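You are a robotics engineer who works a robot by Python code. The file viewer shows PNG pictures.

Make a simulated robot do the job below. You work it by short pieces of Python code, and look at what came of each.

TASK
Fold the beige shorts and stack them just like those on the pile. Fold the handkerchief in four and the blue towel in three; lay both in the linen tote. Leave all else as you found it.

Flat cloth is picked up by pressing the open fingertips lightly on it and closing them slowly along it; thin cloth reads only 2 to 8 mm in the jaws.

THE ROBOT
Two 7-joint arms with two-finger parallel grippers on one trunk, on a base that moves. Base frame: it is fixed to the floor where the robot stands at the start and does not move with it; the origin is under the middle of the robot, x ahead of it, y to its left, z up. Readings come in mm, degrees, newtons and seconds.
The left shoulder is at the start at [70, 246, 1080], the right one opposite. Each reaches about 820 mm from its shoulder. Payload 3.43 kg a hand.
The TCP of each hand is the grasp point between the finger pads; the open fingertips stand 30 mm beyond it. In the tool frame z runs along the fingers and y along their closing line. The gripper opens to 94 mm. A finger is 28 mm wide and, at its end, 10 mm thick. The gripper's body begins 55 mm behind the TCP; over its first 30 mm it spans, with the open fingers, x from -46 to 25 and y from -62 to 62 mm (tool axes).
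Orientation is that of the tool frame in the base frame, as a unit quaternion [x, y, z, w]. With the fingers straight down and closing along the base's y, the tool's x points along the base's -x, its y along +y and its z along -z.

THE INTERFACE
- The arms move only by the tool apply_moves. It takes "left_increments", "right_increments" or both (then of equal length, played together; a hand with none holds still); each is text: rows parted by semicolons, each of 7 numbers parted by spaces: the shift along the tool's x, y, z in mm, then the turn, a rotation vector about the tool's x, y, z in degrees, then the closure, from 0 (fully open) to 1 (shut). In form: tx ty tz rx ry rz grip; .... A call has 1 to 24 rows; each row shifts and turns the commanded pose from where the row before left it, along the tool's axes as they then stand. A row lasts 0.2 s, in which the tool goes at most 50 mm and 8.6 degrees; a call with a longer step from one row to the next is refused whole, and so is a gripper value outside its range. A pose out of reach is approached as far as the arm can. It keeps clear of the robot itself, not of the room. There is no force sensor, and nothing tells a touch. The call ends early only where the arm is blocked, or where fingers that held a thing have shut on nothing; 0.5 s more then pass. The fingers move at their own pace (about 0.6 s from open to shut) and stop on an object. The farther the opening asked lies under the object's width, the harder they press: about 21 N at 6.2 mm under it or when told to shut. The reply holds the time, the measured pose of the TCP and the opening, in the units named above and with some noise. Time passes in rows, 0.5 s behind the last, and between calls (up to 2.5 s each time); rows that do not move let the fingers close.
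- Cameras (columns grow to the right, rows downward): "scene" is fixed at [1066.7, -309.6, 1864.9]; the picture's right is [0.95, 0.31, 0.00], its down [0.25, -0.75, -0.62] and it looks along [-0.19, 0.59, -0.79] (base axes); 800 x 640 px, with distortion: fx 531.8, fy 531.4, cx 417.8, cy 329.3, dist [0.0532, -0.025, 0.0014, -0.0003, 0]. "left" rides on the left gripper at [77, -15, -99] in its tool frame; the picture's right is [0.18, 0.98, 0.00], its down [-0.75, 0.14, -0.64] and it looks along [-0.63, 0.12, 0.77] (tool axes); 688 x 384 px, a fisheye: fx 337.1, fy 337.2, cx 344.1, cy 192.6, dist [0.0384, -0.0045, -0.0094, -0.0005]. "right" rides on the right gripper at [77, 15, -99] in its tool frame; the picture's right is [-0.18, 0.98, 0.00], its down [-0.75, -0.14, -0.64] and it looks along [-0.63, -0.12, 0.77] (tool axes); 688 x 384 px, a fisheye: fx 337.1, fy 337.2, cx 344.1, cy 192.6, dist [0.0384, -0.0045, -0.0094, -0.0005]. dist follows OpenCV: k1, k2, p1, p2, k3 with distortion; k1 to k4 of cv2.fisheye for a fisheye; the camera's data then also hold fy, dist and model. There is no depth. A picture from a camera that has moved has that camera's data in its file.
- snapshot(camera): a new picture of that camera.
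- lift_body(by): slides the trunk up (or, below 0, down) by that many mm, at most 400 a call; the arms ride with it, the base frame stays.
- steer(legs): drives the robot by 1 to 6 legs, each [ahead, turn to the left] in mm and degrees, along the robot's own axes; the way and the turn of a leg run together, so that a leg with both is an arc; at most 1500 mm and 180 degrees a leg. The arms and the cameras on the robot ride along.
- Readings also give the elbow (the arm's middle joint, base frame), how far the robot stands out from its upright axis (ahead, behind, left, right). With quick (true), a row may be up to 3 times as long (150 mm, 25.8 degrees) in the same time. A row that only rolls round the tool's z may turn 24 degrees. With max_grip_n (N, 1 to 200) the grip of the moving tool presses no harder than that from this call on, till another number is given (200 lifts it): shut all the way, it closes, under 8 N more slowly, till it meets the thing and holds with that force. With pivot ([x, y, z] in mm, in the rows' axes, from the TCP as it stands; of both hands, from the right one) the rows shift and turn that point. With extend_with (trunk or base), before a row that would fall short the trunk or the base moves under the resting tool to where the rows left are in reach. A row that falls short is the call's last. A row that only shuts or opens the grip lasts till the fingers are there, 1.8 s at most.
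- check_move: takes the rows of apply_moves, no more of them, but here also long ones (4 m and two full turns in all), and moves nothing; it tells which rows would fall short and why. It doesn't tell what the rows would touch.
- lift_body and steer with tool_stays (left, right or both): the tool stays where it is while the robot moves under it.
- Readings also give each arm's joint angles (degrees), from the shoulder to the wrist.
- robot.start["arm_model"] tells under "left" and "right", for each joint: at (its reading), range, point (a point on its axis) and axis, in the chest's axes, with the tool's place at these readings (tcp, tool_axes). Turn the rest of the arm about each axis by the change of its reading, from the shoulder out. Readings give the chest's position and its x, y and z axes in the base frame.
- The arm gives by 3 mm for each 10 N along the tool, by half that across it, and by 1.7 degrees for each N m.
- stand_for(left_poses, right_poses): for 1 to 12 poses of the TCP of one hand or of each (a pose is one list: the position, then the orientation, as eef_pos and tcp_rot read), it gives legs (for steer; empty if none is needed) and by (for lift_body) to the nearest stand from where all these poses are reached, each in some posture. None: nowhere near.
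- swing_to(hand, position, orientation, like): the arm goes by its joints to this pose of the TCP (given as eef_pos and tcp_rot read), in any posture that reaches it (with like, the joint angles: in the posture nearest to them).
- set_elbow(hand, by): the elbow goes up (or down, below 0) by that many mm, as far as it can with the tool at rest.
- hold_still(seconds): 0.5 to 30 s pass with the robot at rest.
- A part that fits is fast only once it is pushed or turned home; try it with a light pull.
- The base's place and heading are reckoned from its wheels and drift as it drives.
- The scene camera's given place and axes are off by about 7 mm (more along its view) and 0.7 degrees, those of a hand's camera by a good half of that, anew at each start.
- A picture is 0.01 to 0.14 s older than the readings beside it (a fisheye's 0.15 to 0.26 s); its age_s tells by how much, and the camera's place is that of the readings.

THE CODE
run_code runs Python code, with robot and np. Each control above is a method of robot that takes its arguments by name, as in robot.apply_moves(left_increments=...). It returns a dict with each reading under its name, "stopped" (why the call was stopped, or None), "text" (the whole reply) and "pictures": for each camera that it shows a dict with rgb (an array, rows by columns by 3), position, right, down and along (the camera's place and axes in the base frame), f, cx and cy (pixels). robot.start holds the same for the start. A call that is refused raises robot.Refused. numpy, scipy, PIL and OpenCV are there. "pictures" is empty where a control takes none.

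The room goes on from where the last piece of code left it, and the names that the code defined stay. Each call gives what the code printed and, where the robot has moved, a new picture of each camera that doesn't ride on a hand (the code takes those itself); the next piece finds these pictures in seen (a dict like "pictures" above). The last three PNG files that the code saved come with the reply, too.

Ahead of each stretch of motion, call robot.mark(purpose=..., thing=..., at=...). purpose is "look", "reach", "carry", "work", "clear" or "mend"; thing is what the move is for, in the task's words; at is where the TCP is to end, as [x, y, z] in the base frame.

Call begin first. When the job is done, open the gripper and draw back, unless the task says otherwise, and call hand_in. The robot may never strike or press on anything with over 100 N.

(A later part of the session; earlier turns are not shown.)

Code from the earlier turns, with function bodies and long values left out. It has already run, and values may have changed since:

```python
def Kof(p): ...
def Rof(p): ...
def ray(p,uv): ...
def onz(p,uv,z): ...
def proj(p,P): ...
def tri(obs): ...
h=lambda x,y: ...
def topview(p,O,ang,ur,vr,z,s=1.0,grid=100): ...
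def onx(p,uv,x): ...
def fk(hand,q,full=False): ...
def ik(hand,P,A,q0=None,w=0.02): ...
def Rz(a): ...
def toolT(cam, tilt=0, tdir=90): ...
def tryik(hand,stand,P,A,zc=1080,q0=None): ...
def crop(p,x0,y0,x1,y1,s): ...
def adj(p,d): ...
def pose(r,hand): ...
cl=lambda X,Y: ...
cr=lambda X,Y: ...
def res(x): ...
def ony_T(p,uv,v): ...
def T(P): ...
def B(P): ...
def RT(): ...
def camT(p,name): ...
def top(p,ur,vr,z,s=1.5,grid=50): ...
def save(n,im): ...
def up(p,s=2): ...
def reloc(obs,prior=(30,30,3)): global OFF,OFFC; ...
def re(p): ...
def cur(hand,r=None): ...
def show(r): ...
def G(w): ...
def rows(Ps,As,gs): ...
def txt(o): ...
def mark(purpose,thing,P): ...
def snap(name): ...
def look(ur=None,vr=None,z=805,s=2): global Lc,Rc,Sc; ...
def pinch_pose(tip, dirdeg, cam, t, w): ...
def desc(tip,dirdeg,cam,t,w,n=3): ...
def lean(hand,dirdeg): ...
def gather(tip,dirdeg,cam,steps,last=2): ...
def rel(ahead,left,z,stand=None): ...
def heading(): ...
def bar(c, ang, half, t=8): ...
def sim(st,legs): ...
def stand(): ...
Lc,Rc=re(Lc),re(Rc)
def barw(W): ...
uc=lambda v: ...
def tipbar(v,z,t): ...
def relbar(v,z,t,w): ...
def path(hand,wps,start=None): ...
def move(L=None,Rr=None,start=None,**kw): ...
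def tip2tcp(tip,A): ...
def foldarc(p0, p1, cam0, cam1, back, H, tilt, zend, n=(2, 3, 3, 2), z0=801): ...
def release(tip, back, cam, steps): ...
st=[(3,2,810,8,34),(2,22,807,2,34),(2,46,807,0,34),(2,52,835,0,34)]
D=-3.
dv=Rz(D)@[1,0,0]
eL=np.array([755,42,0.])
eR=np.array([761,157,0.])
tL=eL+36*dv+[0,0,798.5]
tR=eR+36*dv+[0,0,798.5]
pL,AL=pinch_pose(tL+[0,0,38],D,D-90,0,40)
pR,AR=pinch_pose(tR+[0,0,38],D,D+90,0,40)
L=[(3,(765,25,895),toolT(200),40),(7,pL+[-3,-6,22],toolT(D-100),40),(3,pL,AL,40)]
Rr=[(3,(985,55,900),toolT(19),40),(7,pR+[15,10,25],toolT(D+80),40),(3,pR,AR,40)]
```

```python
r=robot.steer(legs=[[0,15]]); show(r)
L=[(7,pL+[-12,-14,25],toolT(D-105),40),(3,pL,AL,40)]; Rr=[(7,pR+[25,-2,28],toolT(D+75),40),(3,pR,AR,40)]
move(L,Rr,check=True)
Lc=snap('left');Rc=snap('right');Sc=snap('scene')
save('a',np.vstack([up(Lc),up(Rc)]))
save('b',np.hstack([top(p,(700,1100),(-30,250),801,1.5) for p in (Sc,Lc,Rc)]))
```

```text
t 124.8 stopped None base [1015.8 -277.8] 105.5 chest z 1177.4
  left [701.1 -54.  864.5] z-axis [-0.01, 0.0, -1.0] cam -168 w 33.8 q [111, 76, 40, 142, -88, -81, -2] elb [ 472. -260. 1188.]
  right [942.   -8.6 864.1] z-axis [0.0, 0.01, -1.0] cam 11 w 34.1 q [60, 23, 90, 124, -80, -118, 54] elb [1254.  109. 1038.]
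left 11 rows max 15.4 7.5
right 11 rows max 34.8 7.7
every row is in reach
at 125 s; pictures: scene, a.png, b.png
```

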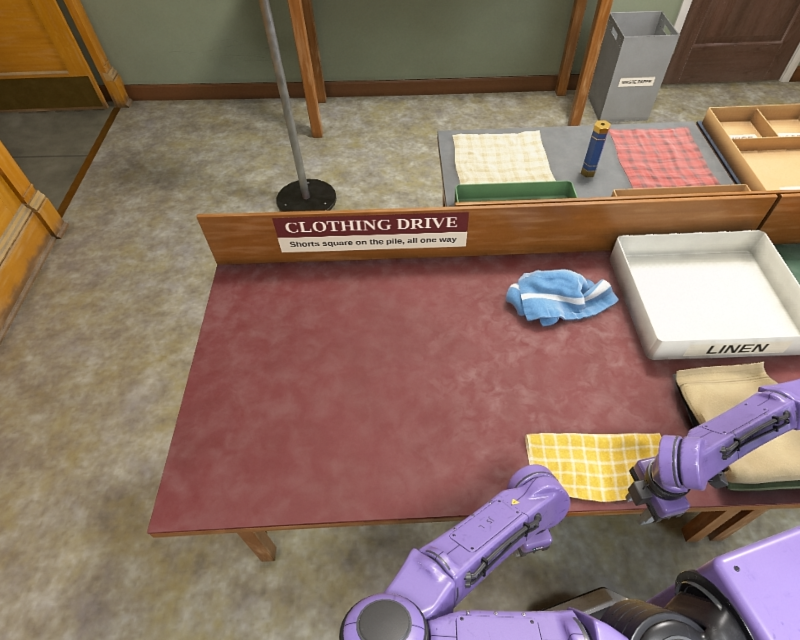

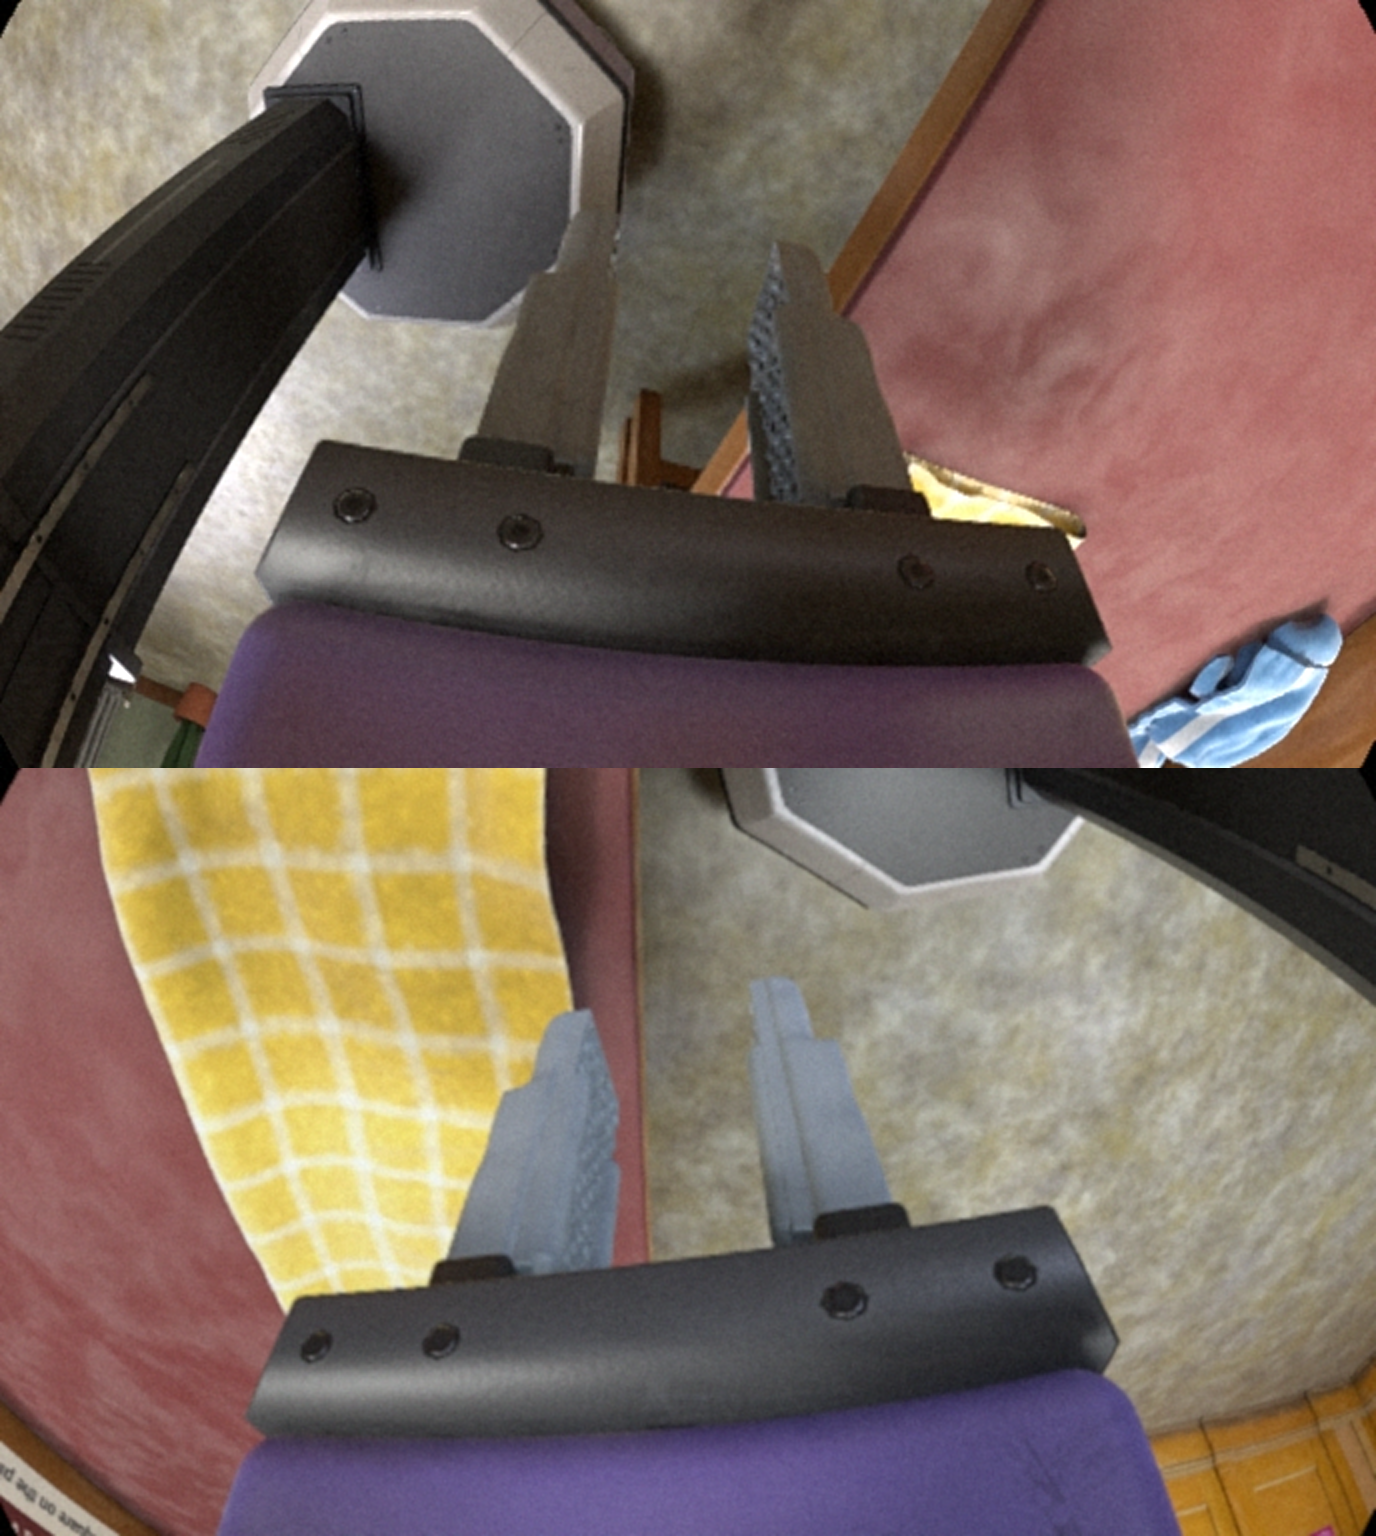

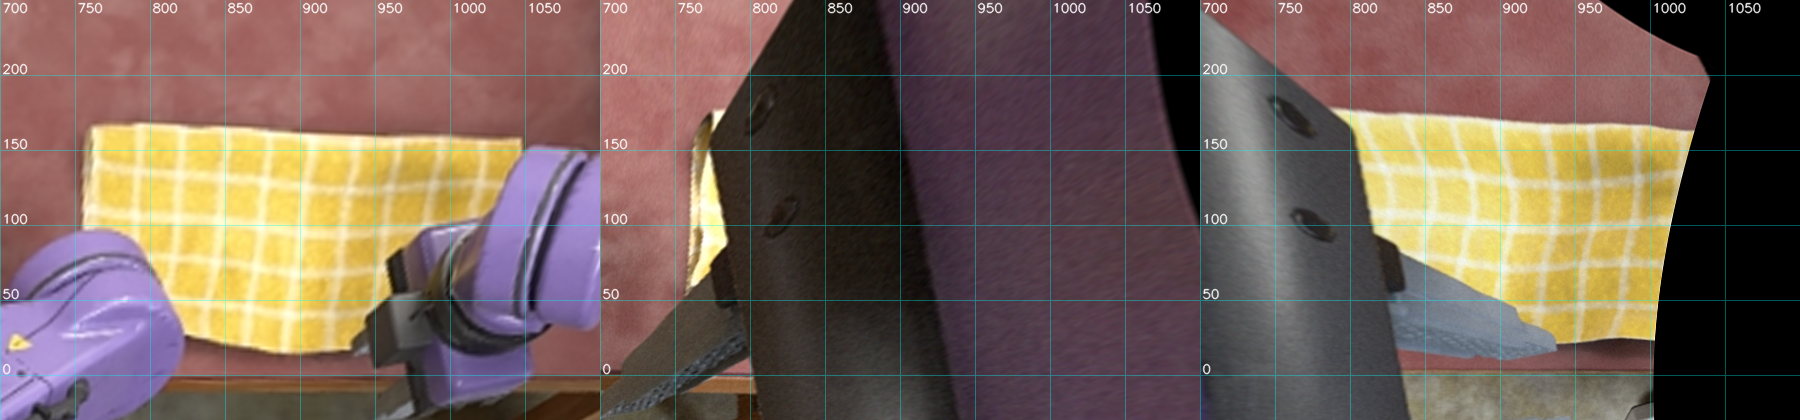

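```python
r=move(L,Rr)
look()
save('b',np.hstack([top(Lc,(720,880),(0,200),801,4,20),top(Rc,(720,880),(0,200),801,4,20)]))
```

```text
t 127.7 stopped None base [1015.8 -277.8] 105.4 chest z 1177.8
  left [771.4  41.4 866.3] z-axis [-0.0, -0.0, -1.0] cam -93 w 39.8 q [108, 43, 49, 125, -76, -70, 80] elb [ 529. -112. 1228.]
  right [777.3 156.  866.7] z-axis [0.0, 0.0, -1.0] cam 87 w 40.1 q [62, -8, 106, 63, -86, -114, -58] elb [1105.   81. 1053.]
  err left [ 0.4  0.2 -0.2] 0.4
  err right [ 0.3 -0.2  0.2] 0.0
at 128 s; pictures: scene, a.png, b.png
```

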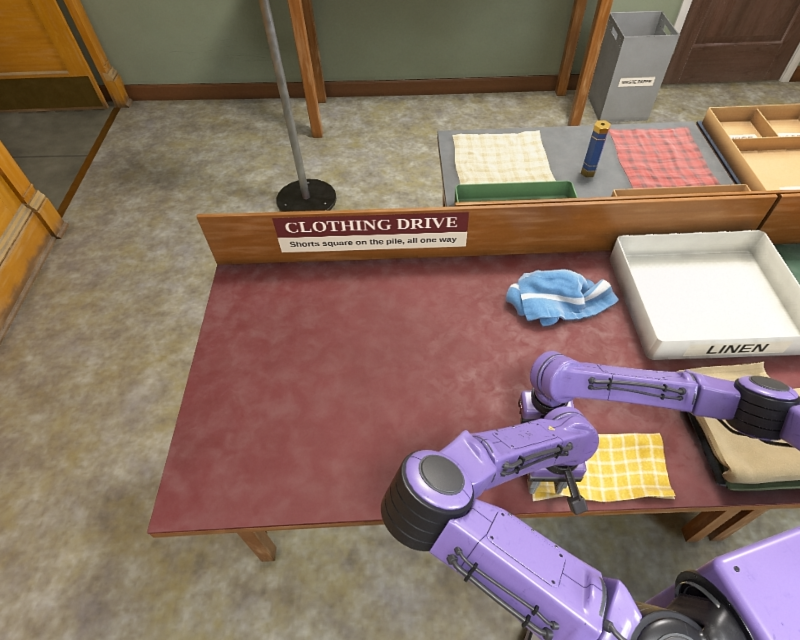

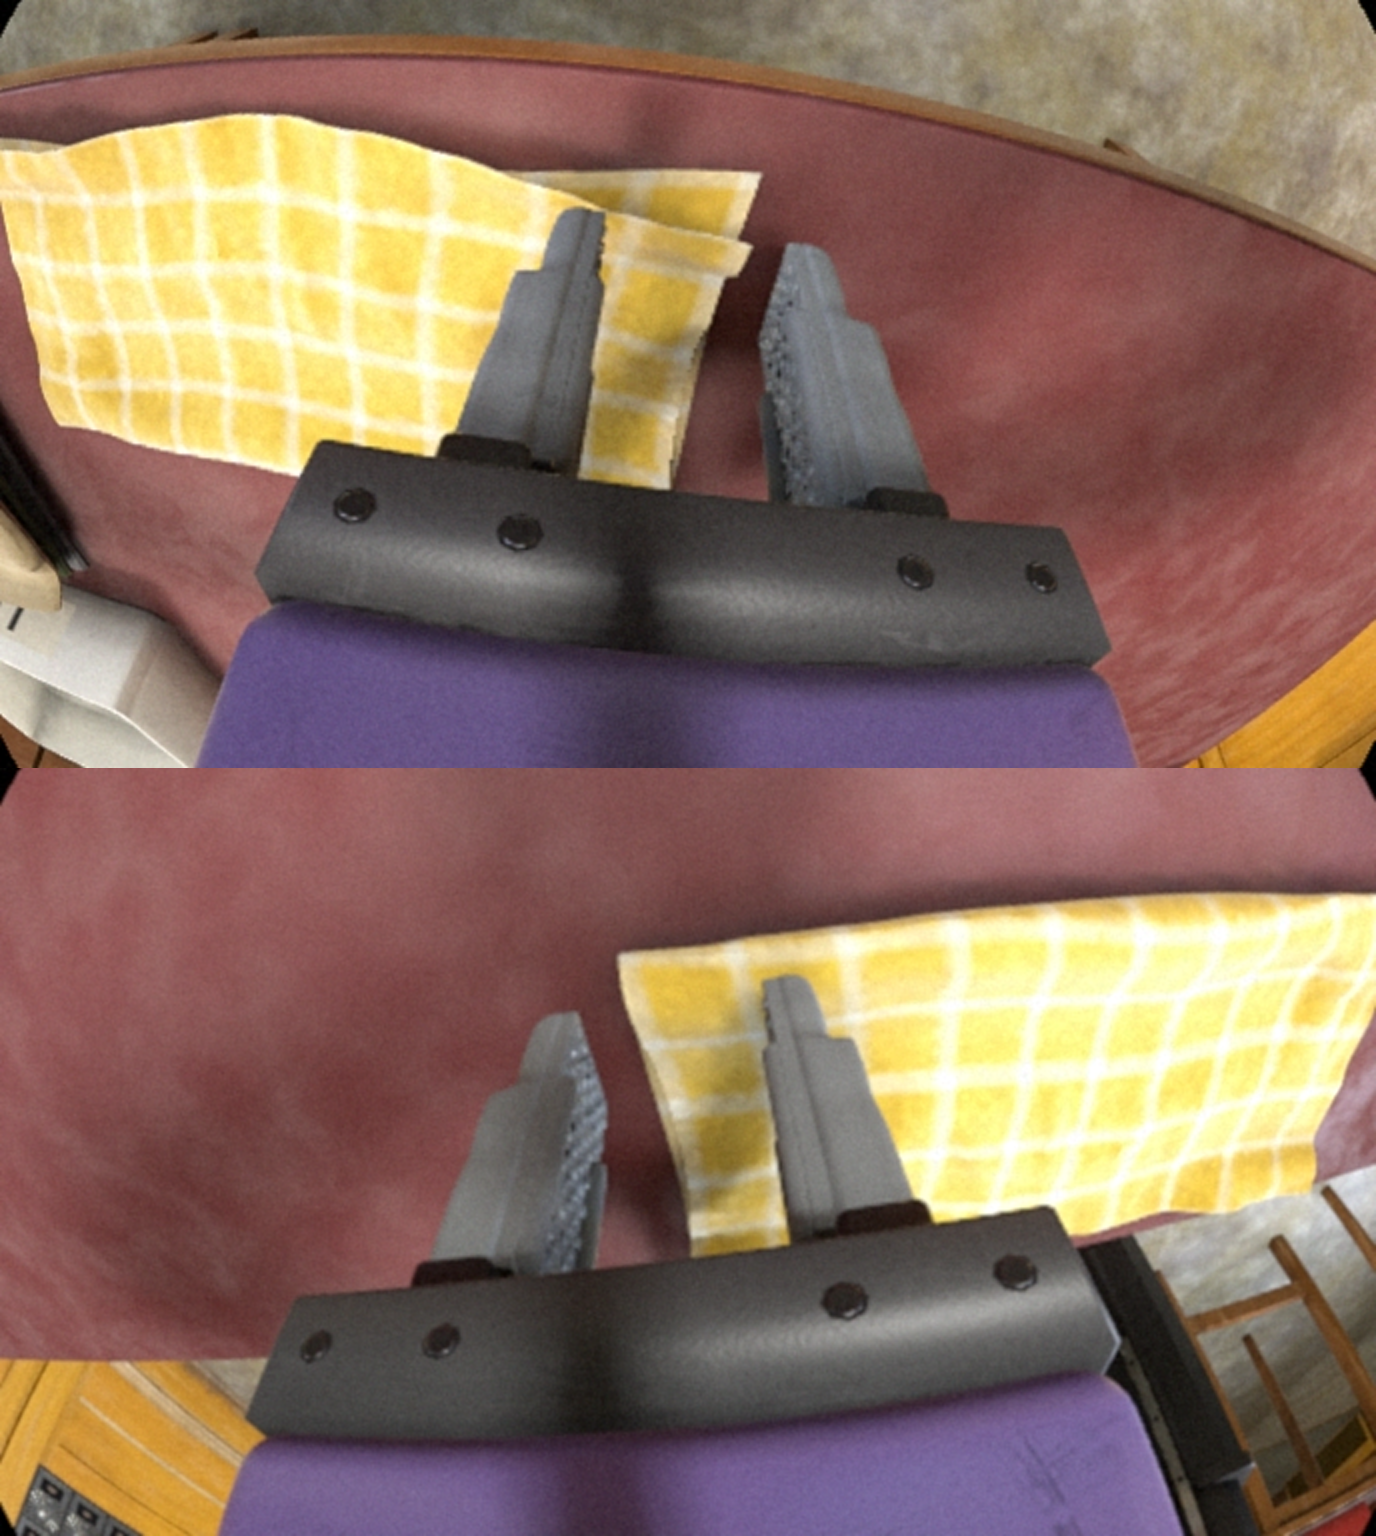

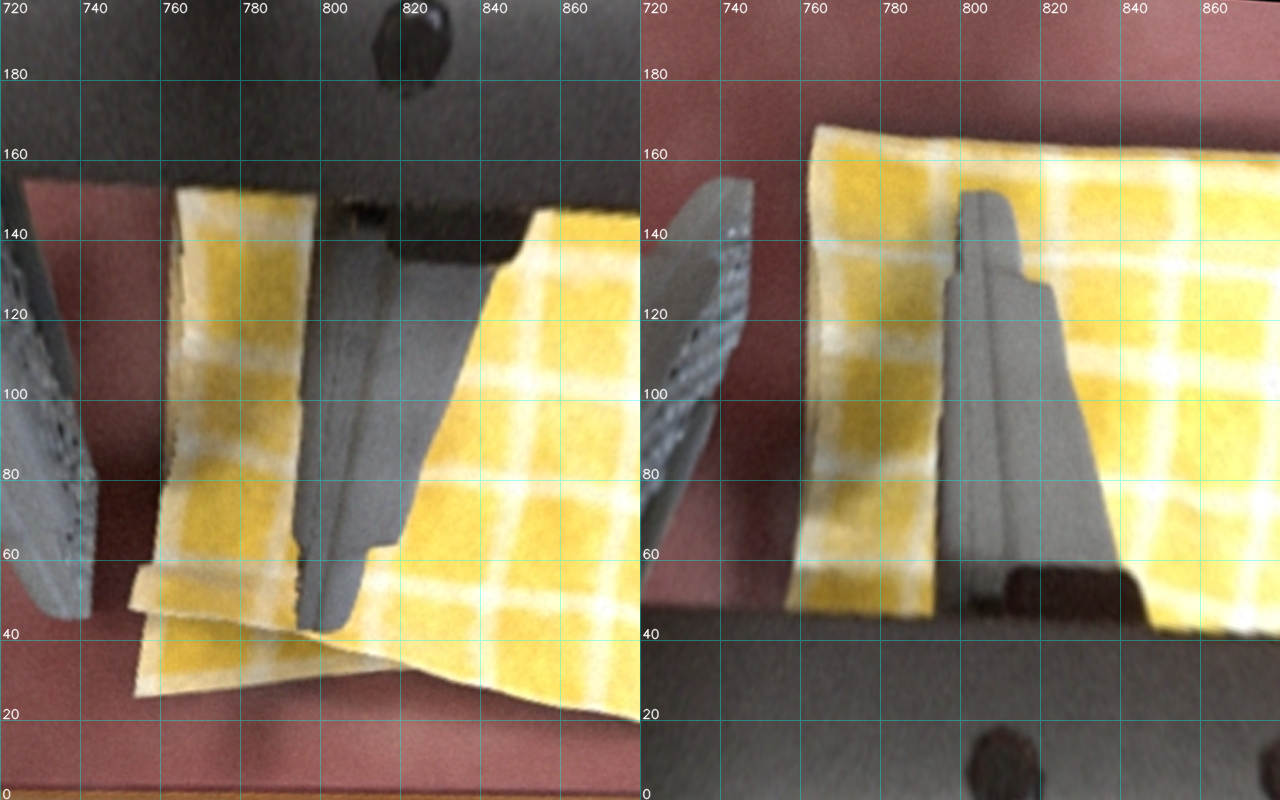

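```python
tL=np.array([788.5,44,799.2]); tR=np.array([798.5,156,799.2])
st=[(4,2,20),(3,3,5)]
mark('work','handkerchief',pinch_pose(tR,D,D+90,3,5)[0])
r=move(desc(tL,D,D-90,1.7,40,2)+gather(tL,D,D-90,st,1),desc(tR,D,D+90,1.7,40,2)+gather(tR,D,D+90,st,1))
look((700,1150),(-30,300),800,2.5)
save('c',np.hstack([crop(Lc,270,50,430,190,5),crop(Rc,250,50,410,190,5)]))
```

```text
t 130.9 stopped None base [1015.8 -277.8] 105.4 chest z 1175.3
  left [784.2  44.1 831.3] z-axis [0.05, 0.01, -1.0] cam -93 w 2.9 q [102, 42, 50, 122, -82, -64, 78] elb [ 532. -102. 1203.]
  right [793.5 155.6 831.1] z-axis [0.05, -0.0, -1.0] cam 87 w 9.4 q [59, -7, 105, 62, -89, -114, -59] elb [1110.   75. 1036.]
  err left [-0.2 -0.1  2.3] 0.6
  err right [-1.  -0.7  2.1] 0.2
at 131 s; pictures: scene, a.png, b.png, c.png
```

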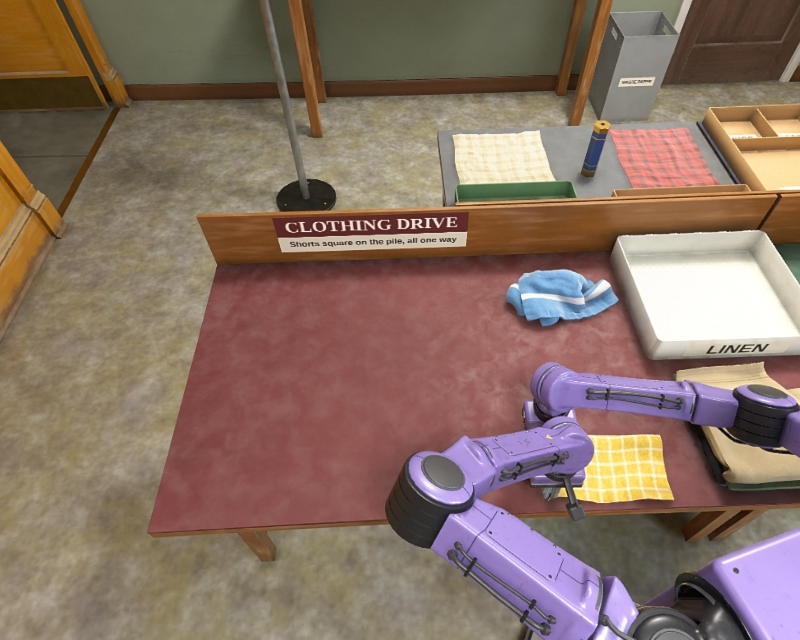

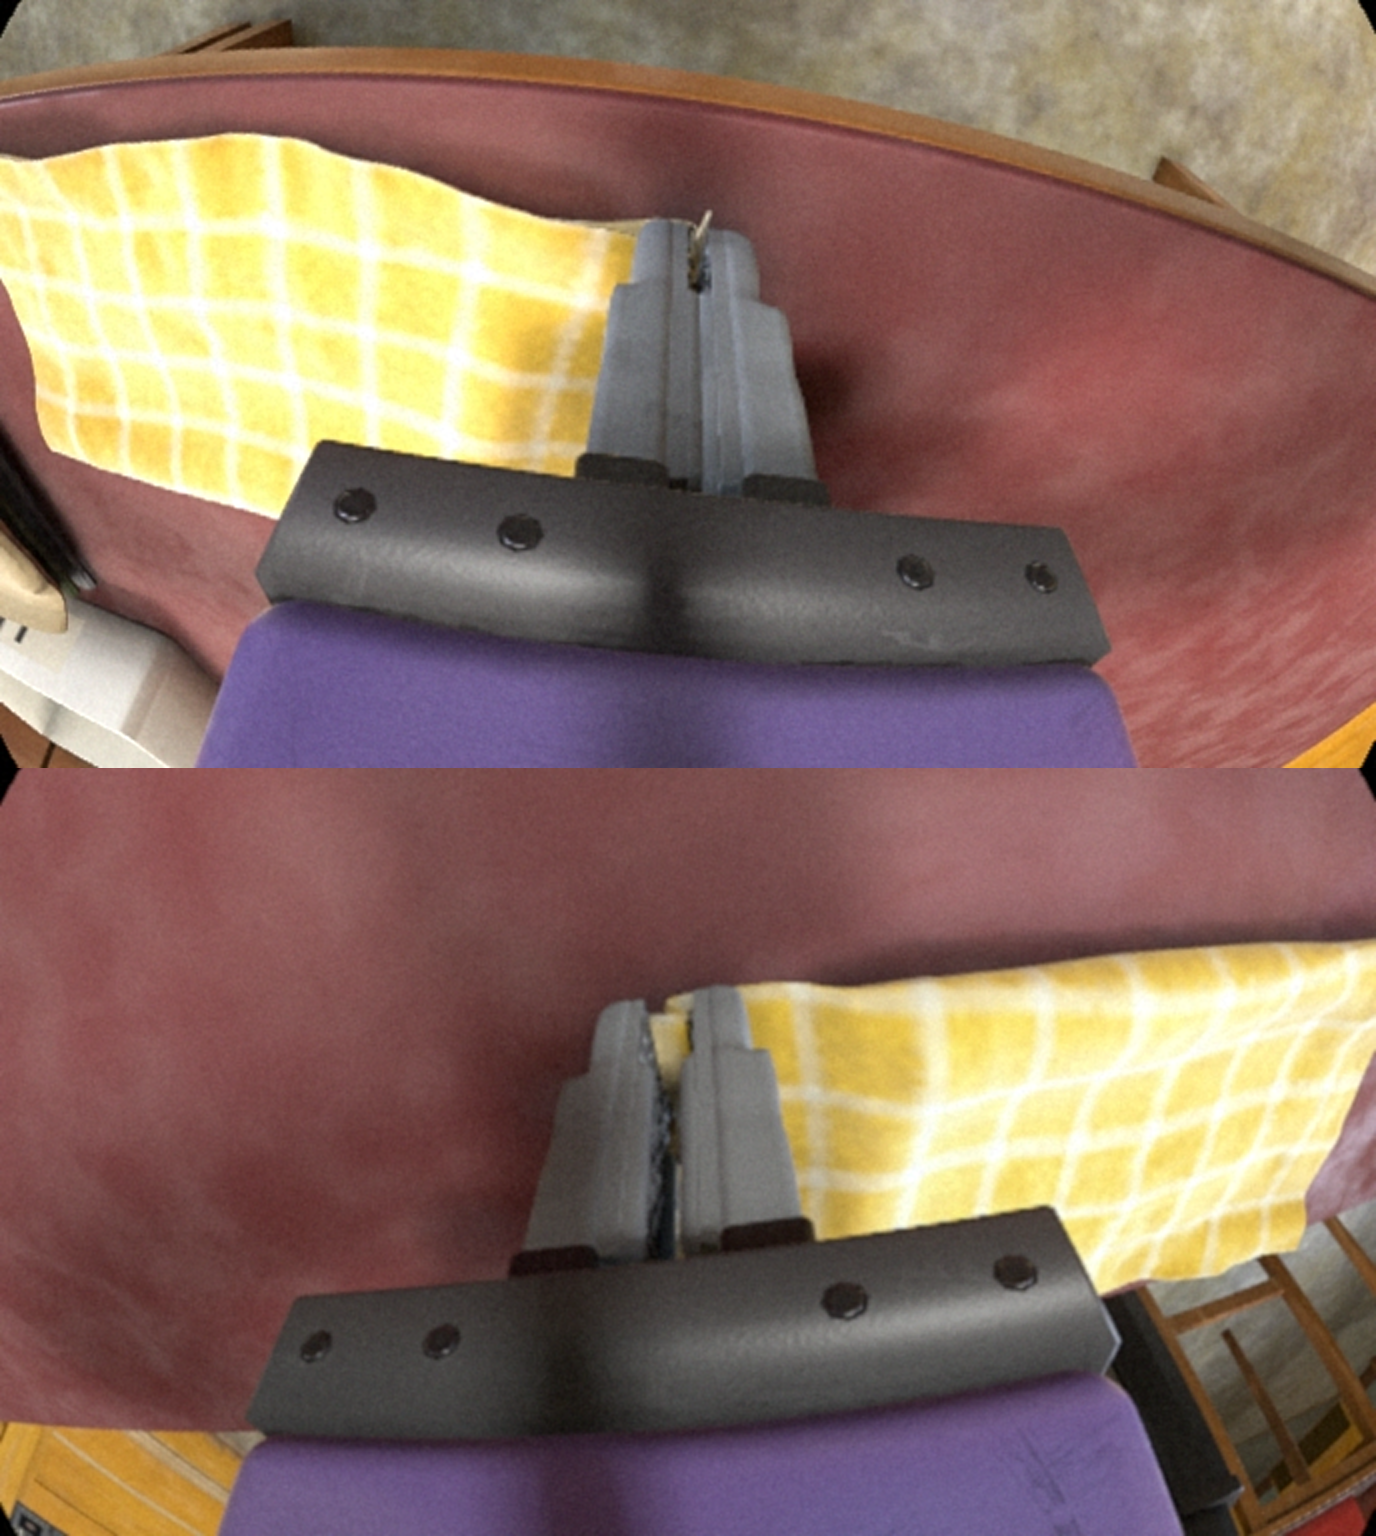

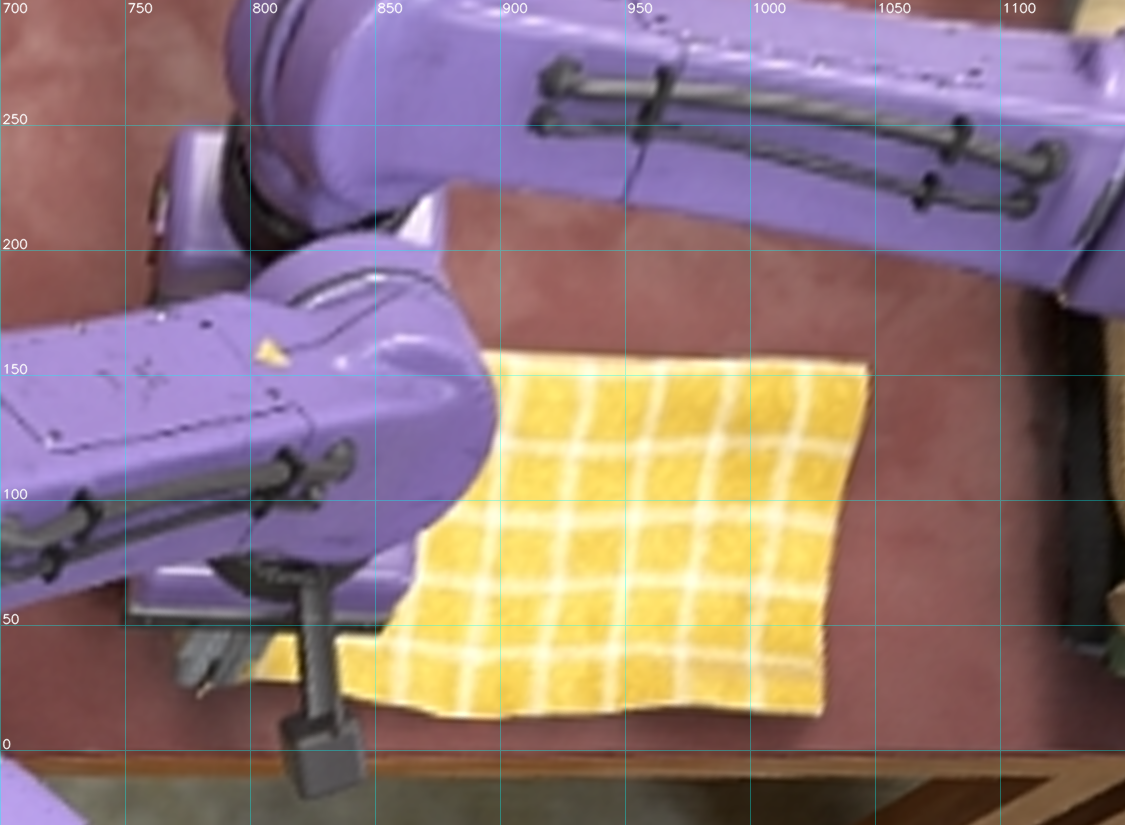

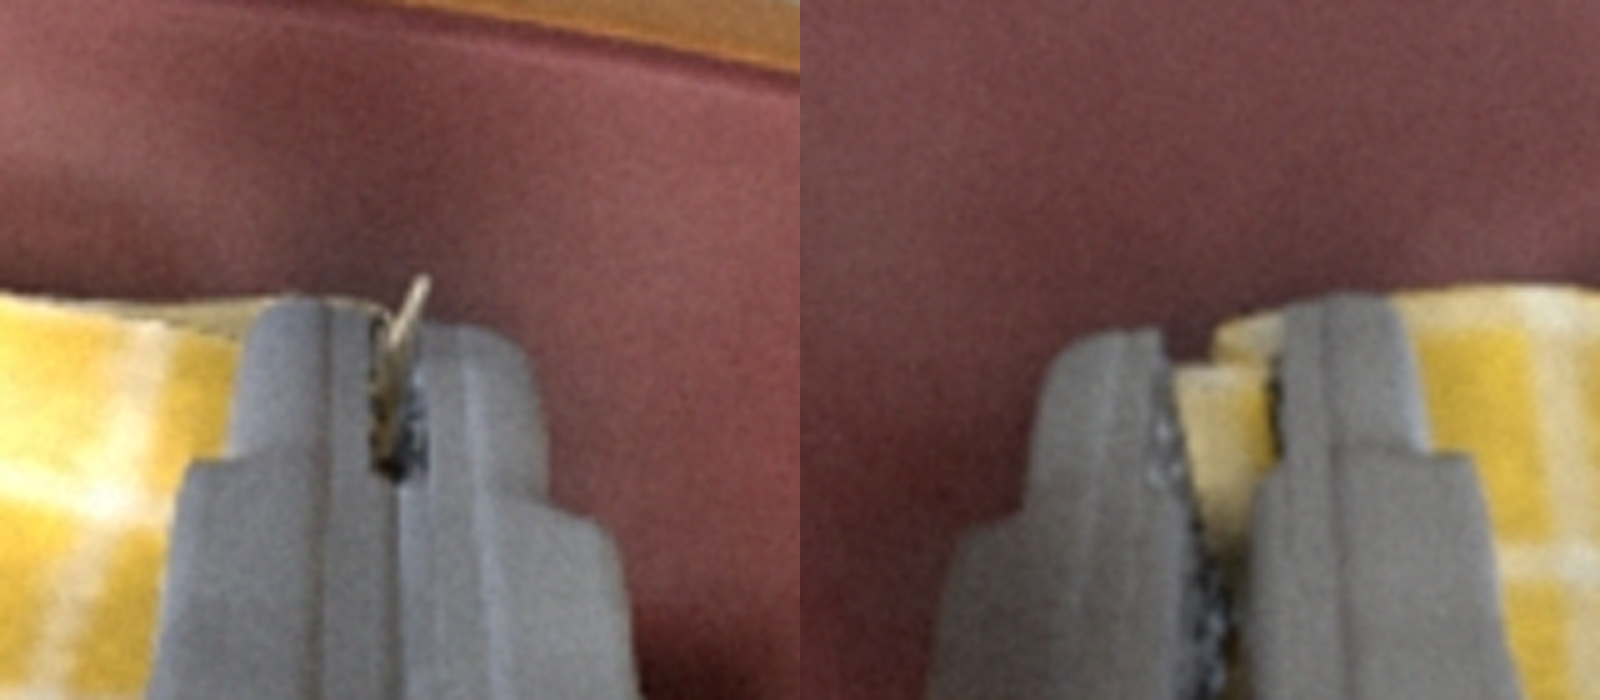

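```python
mark('work','handkerchief',(1026,145,840))
L=foldarc((786,44),(997,33),-93,-94,177,85,30,815); Rr=foldarc((795,156),(1010,146),87,86,177,85,30,815)
r=move(L,Rr,start='cmd')
look((700,1150),(-30,300),800,2.5)
save('c',np.hstack([top(Lc,(870,1070),(-10,200),803,4,20),top(Rc,(870,1070),(-10,200),803,4,20)]))
```

```text
t 133.7 stopped None base [1015.8 -277.8] 105.5 chest z 1175.7
  left [1011.9   31.   842.3] z-axis [-0.49, 0.03, -0.87] cam -94 w 2.9 q [98, -24, 57, 90, -50, -102, 120] elb [ 829.    6. 1198.]
  right [1024.9  144.9  840.8] z-axis [-0.5, 0.02, -0.87] cam 86 w 7.7 q [31, 57, 122, 123, -97, -71, -86] elb [1431.   18. 1031.]
  err left [-0.1 -1.2  1.3] 0.6
  err right [-0.  -0.3 -0.2] 0.3
at 134 s; pictures: scene, a.png, b.png, c.png
```

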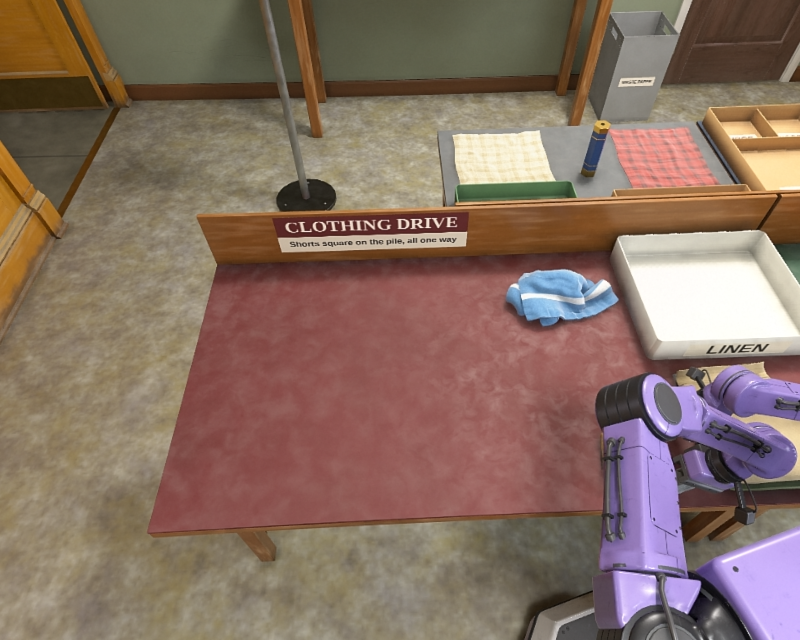

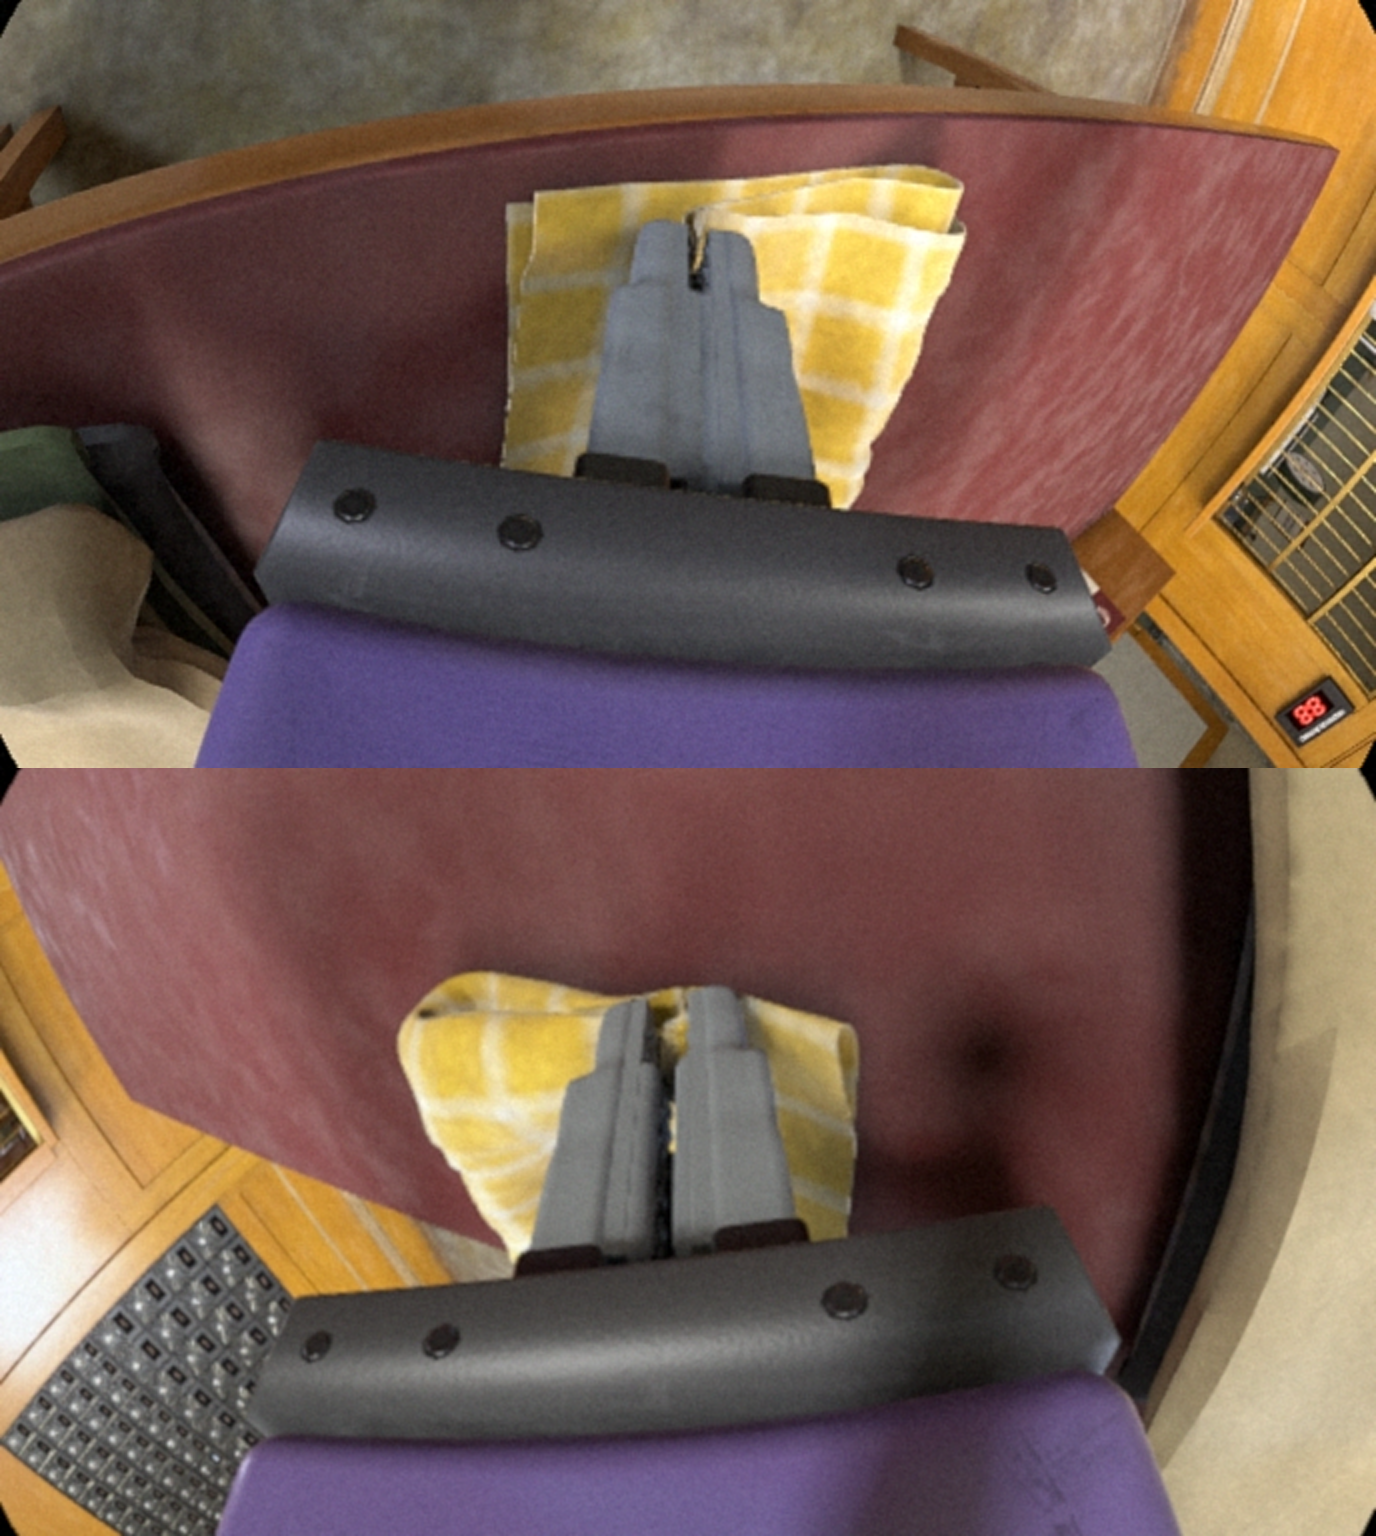

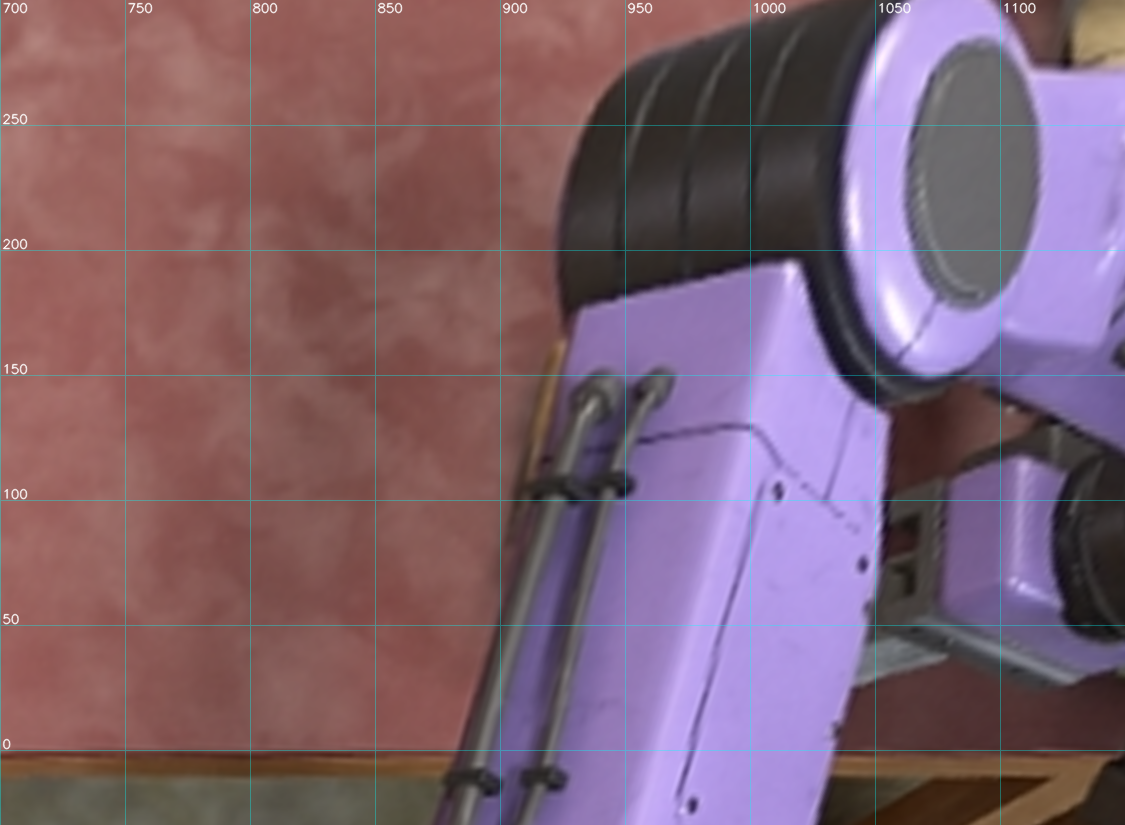

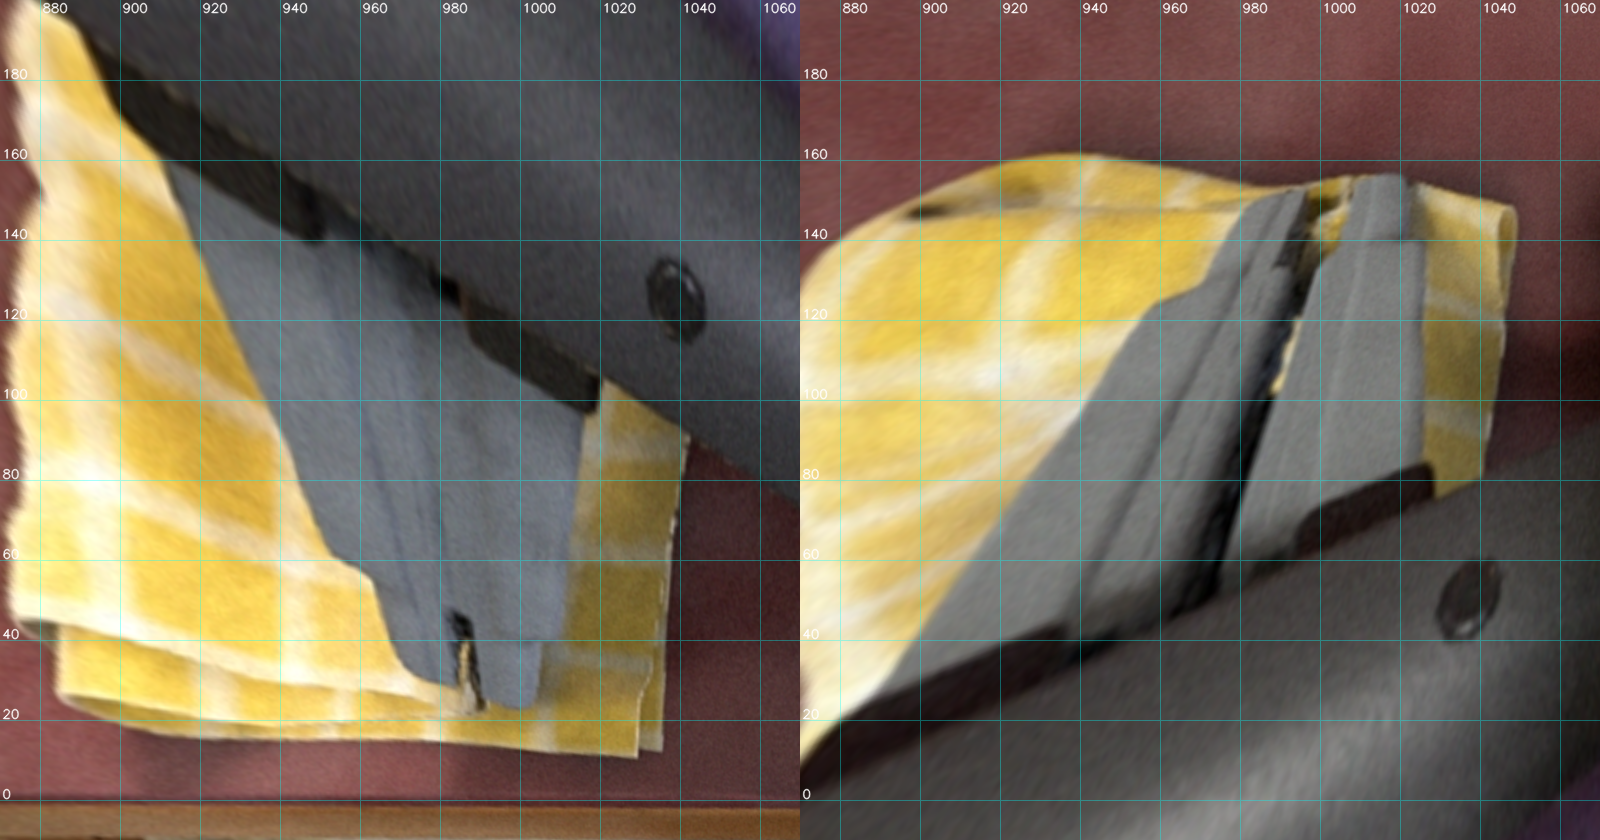

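```python
st=[(3,1,814,8,34),(2,18,811,2,34),(2,40,811,0,34),(3,44,870,0,34)]
mark('clear','handkerchief',(1070,143,900))
r=move(release((996,33),177,-94,st),release((1007,146),177,86,st))
look((700,1150),(-30,300),800,2.5)
save('c',np.hstack([top(Lc,(870,1070),(-10,200),803,4,20),top(Rc,(870,1070),(-10,200),803,4,20)]))
```

```text
t 137.0 stopped None base [1015.8 -277.8] 105.4 chest z 1177.4
  left [1056.7   29.9  900. ] z-axis [-0.0, -0.0, -1.0] cam -94 w 34.3 q [93, -4, 74, 104, -65, -88, 114] elb [ 735.   13. 1184.]
  right [1067.5  143.1  900.1] z-axis [-0.01, 0.0, -1.0] cam 86 w 34.1 q [54, 52, 112, 125, -73, -117, -54] elb [1396.   72. 1068.]
  err left [-0.3  0.1  0. ] 0.3
  err right [-0.4  0.3  0.1] 0.4
at 137 s; pictures: scene, a.png, b.png, c.png
```

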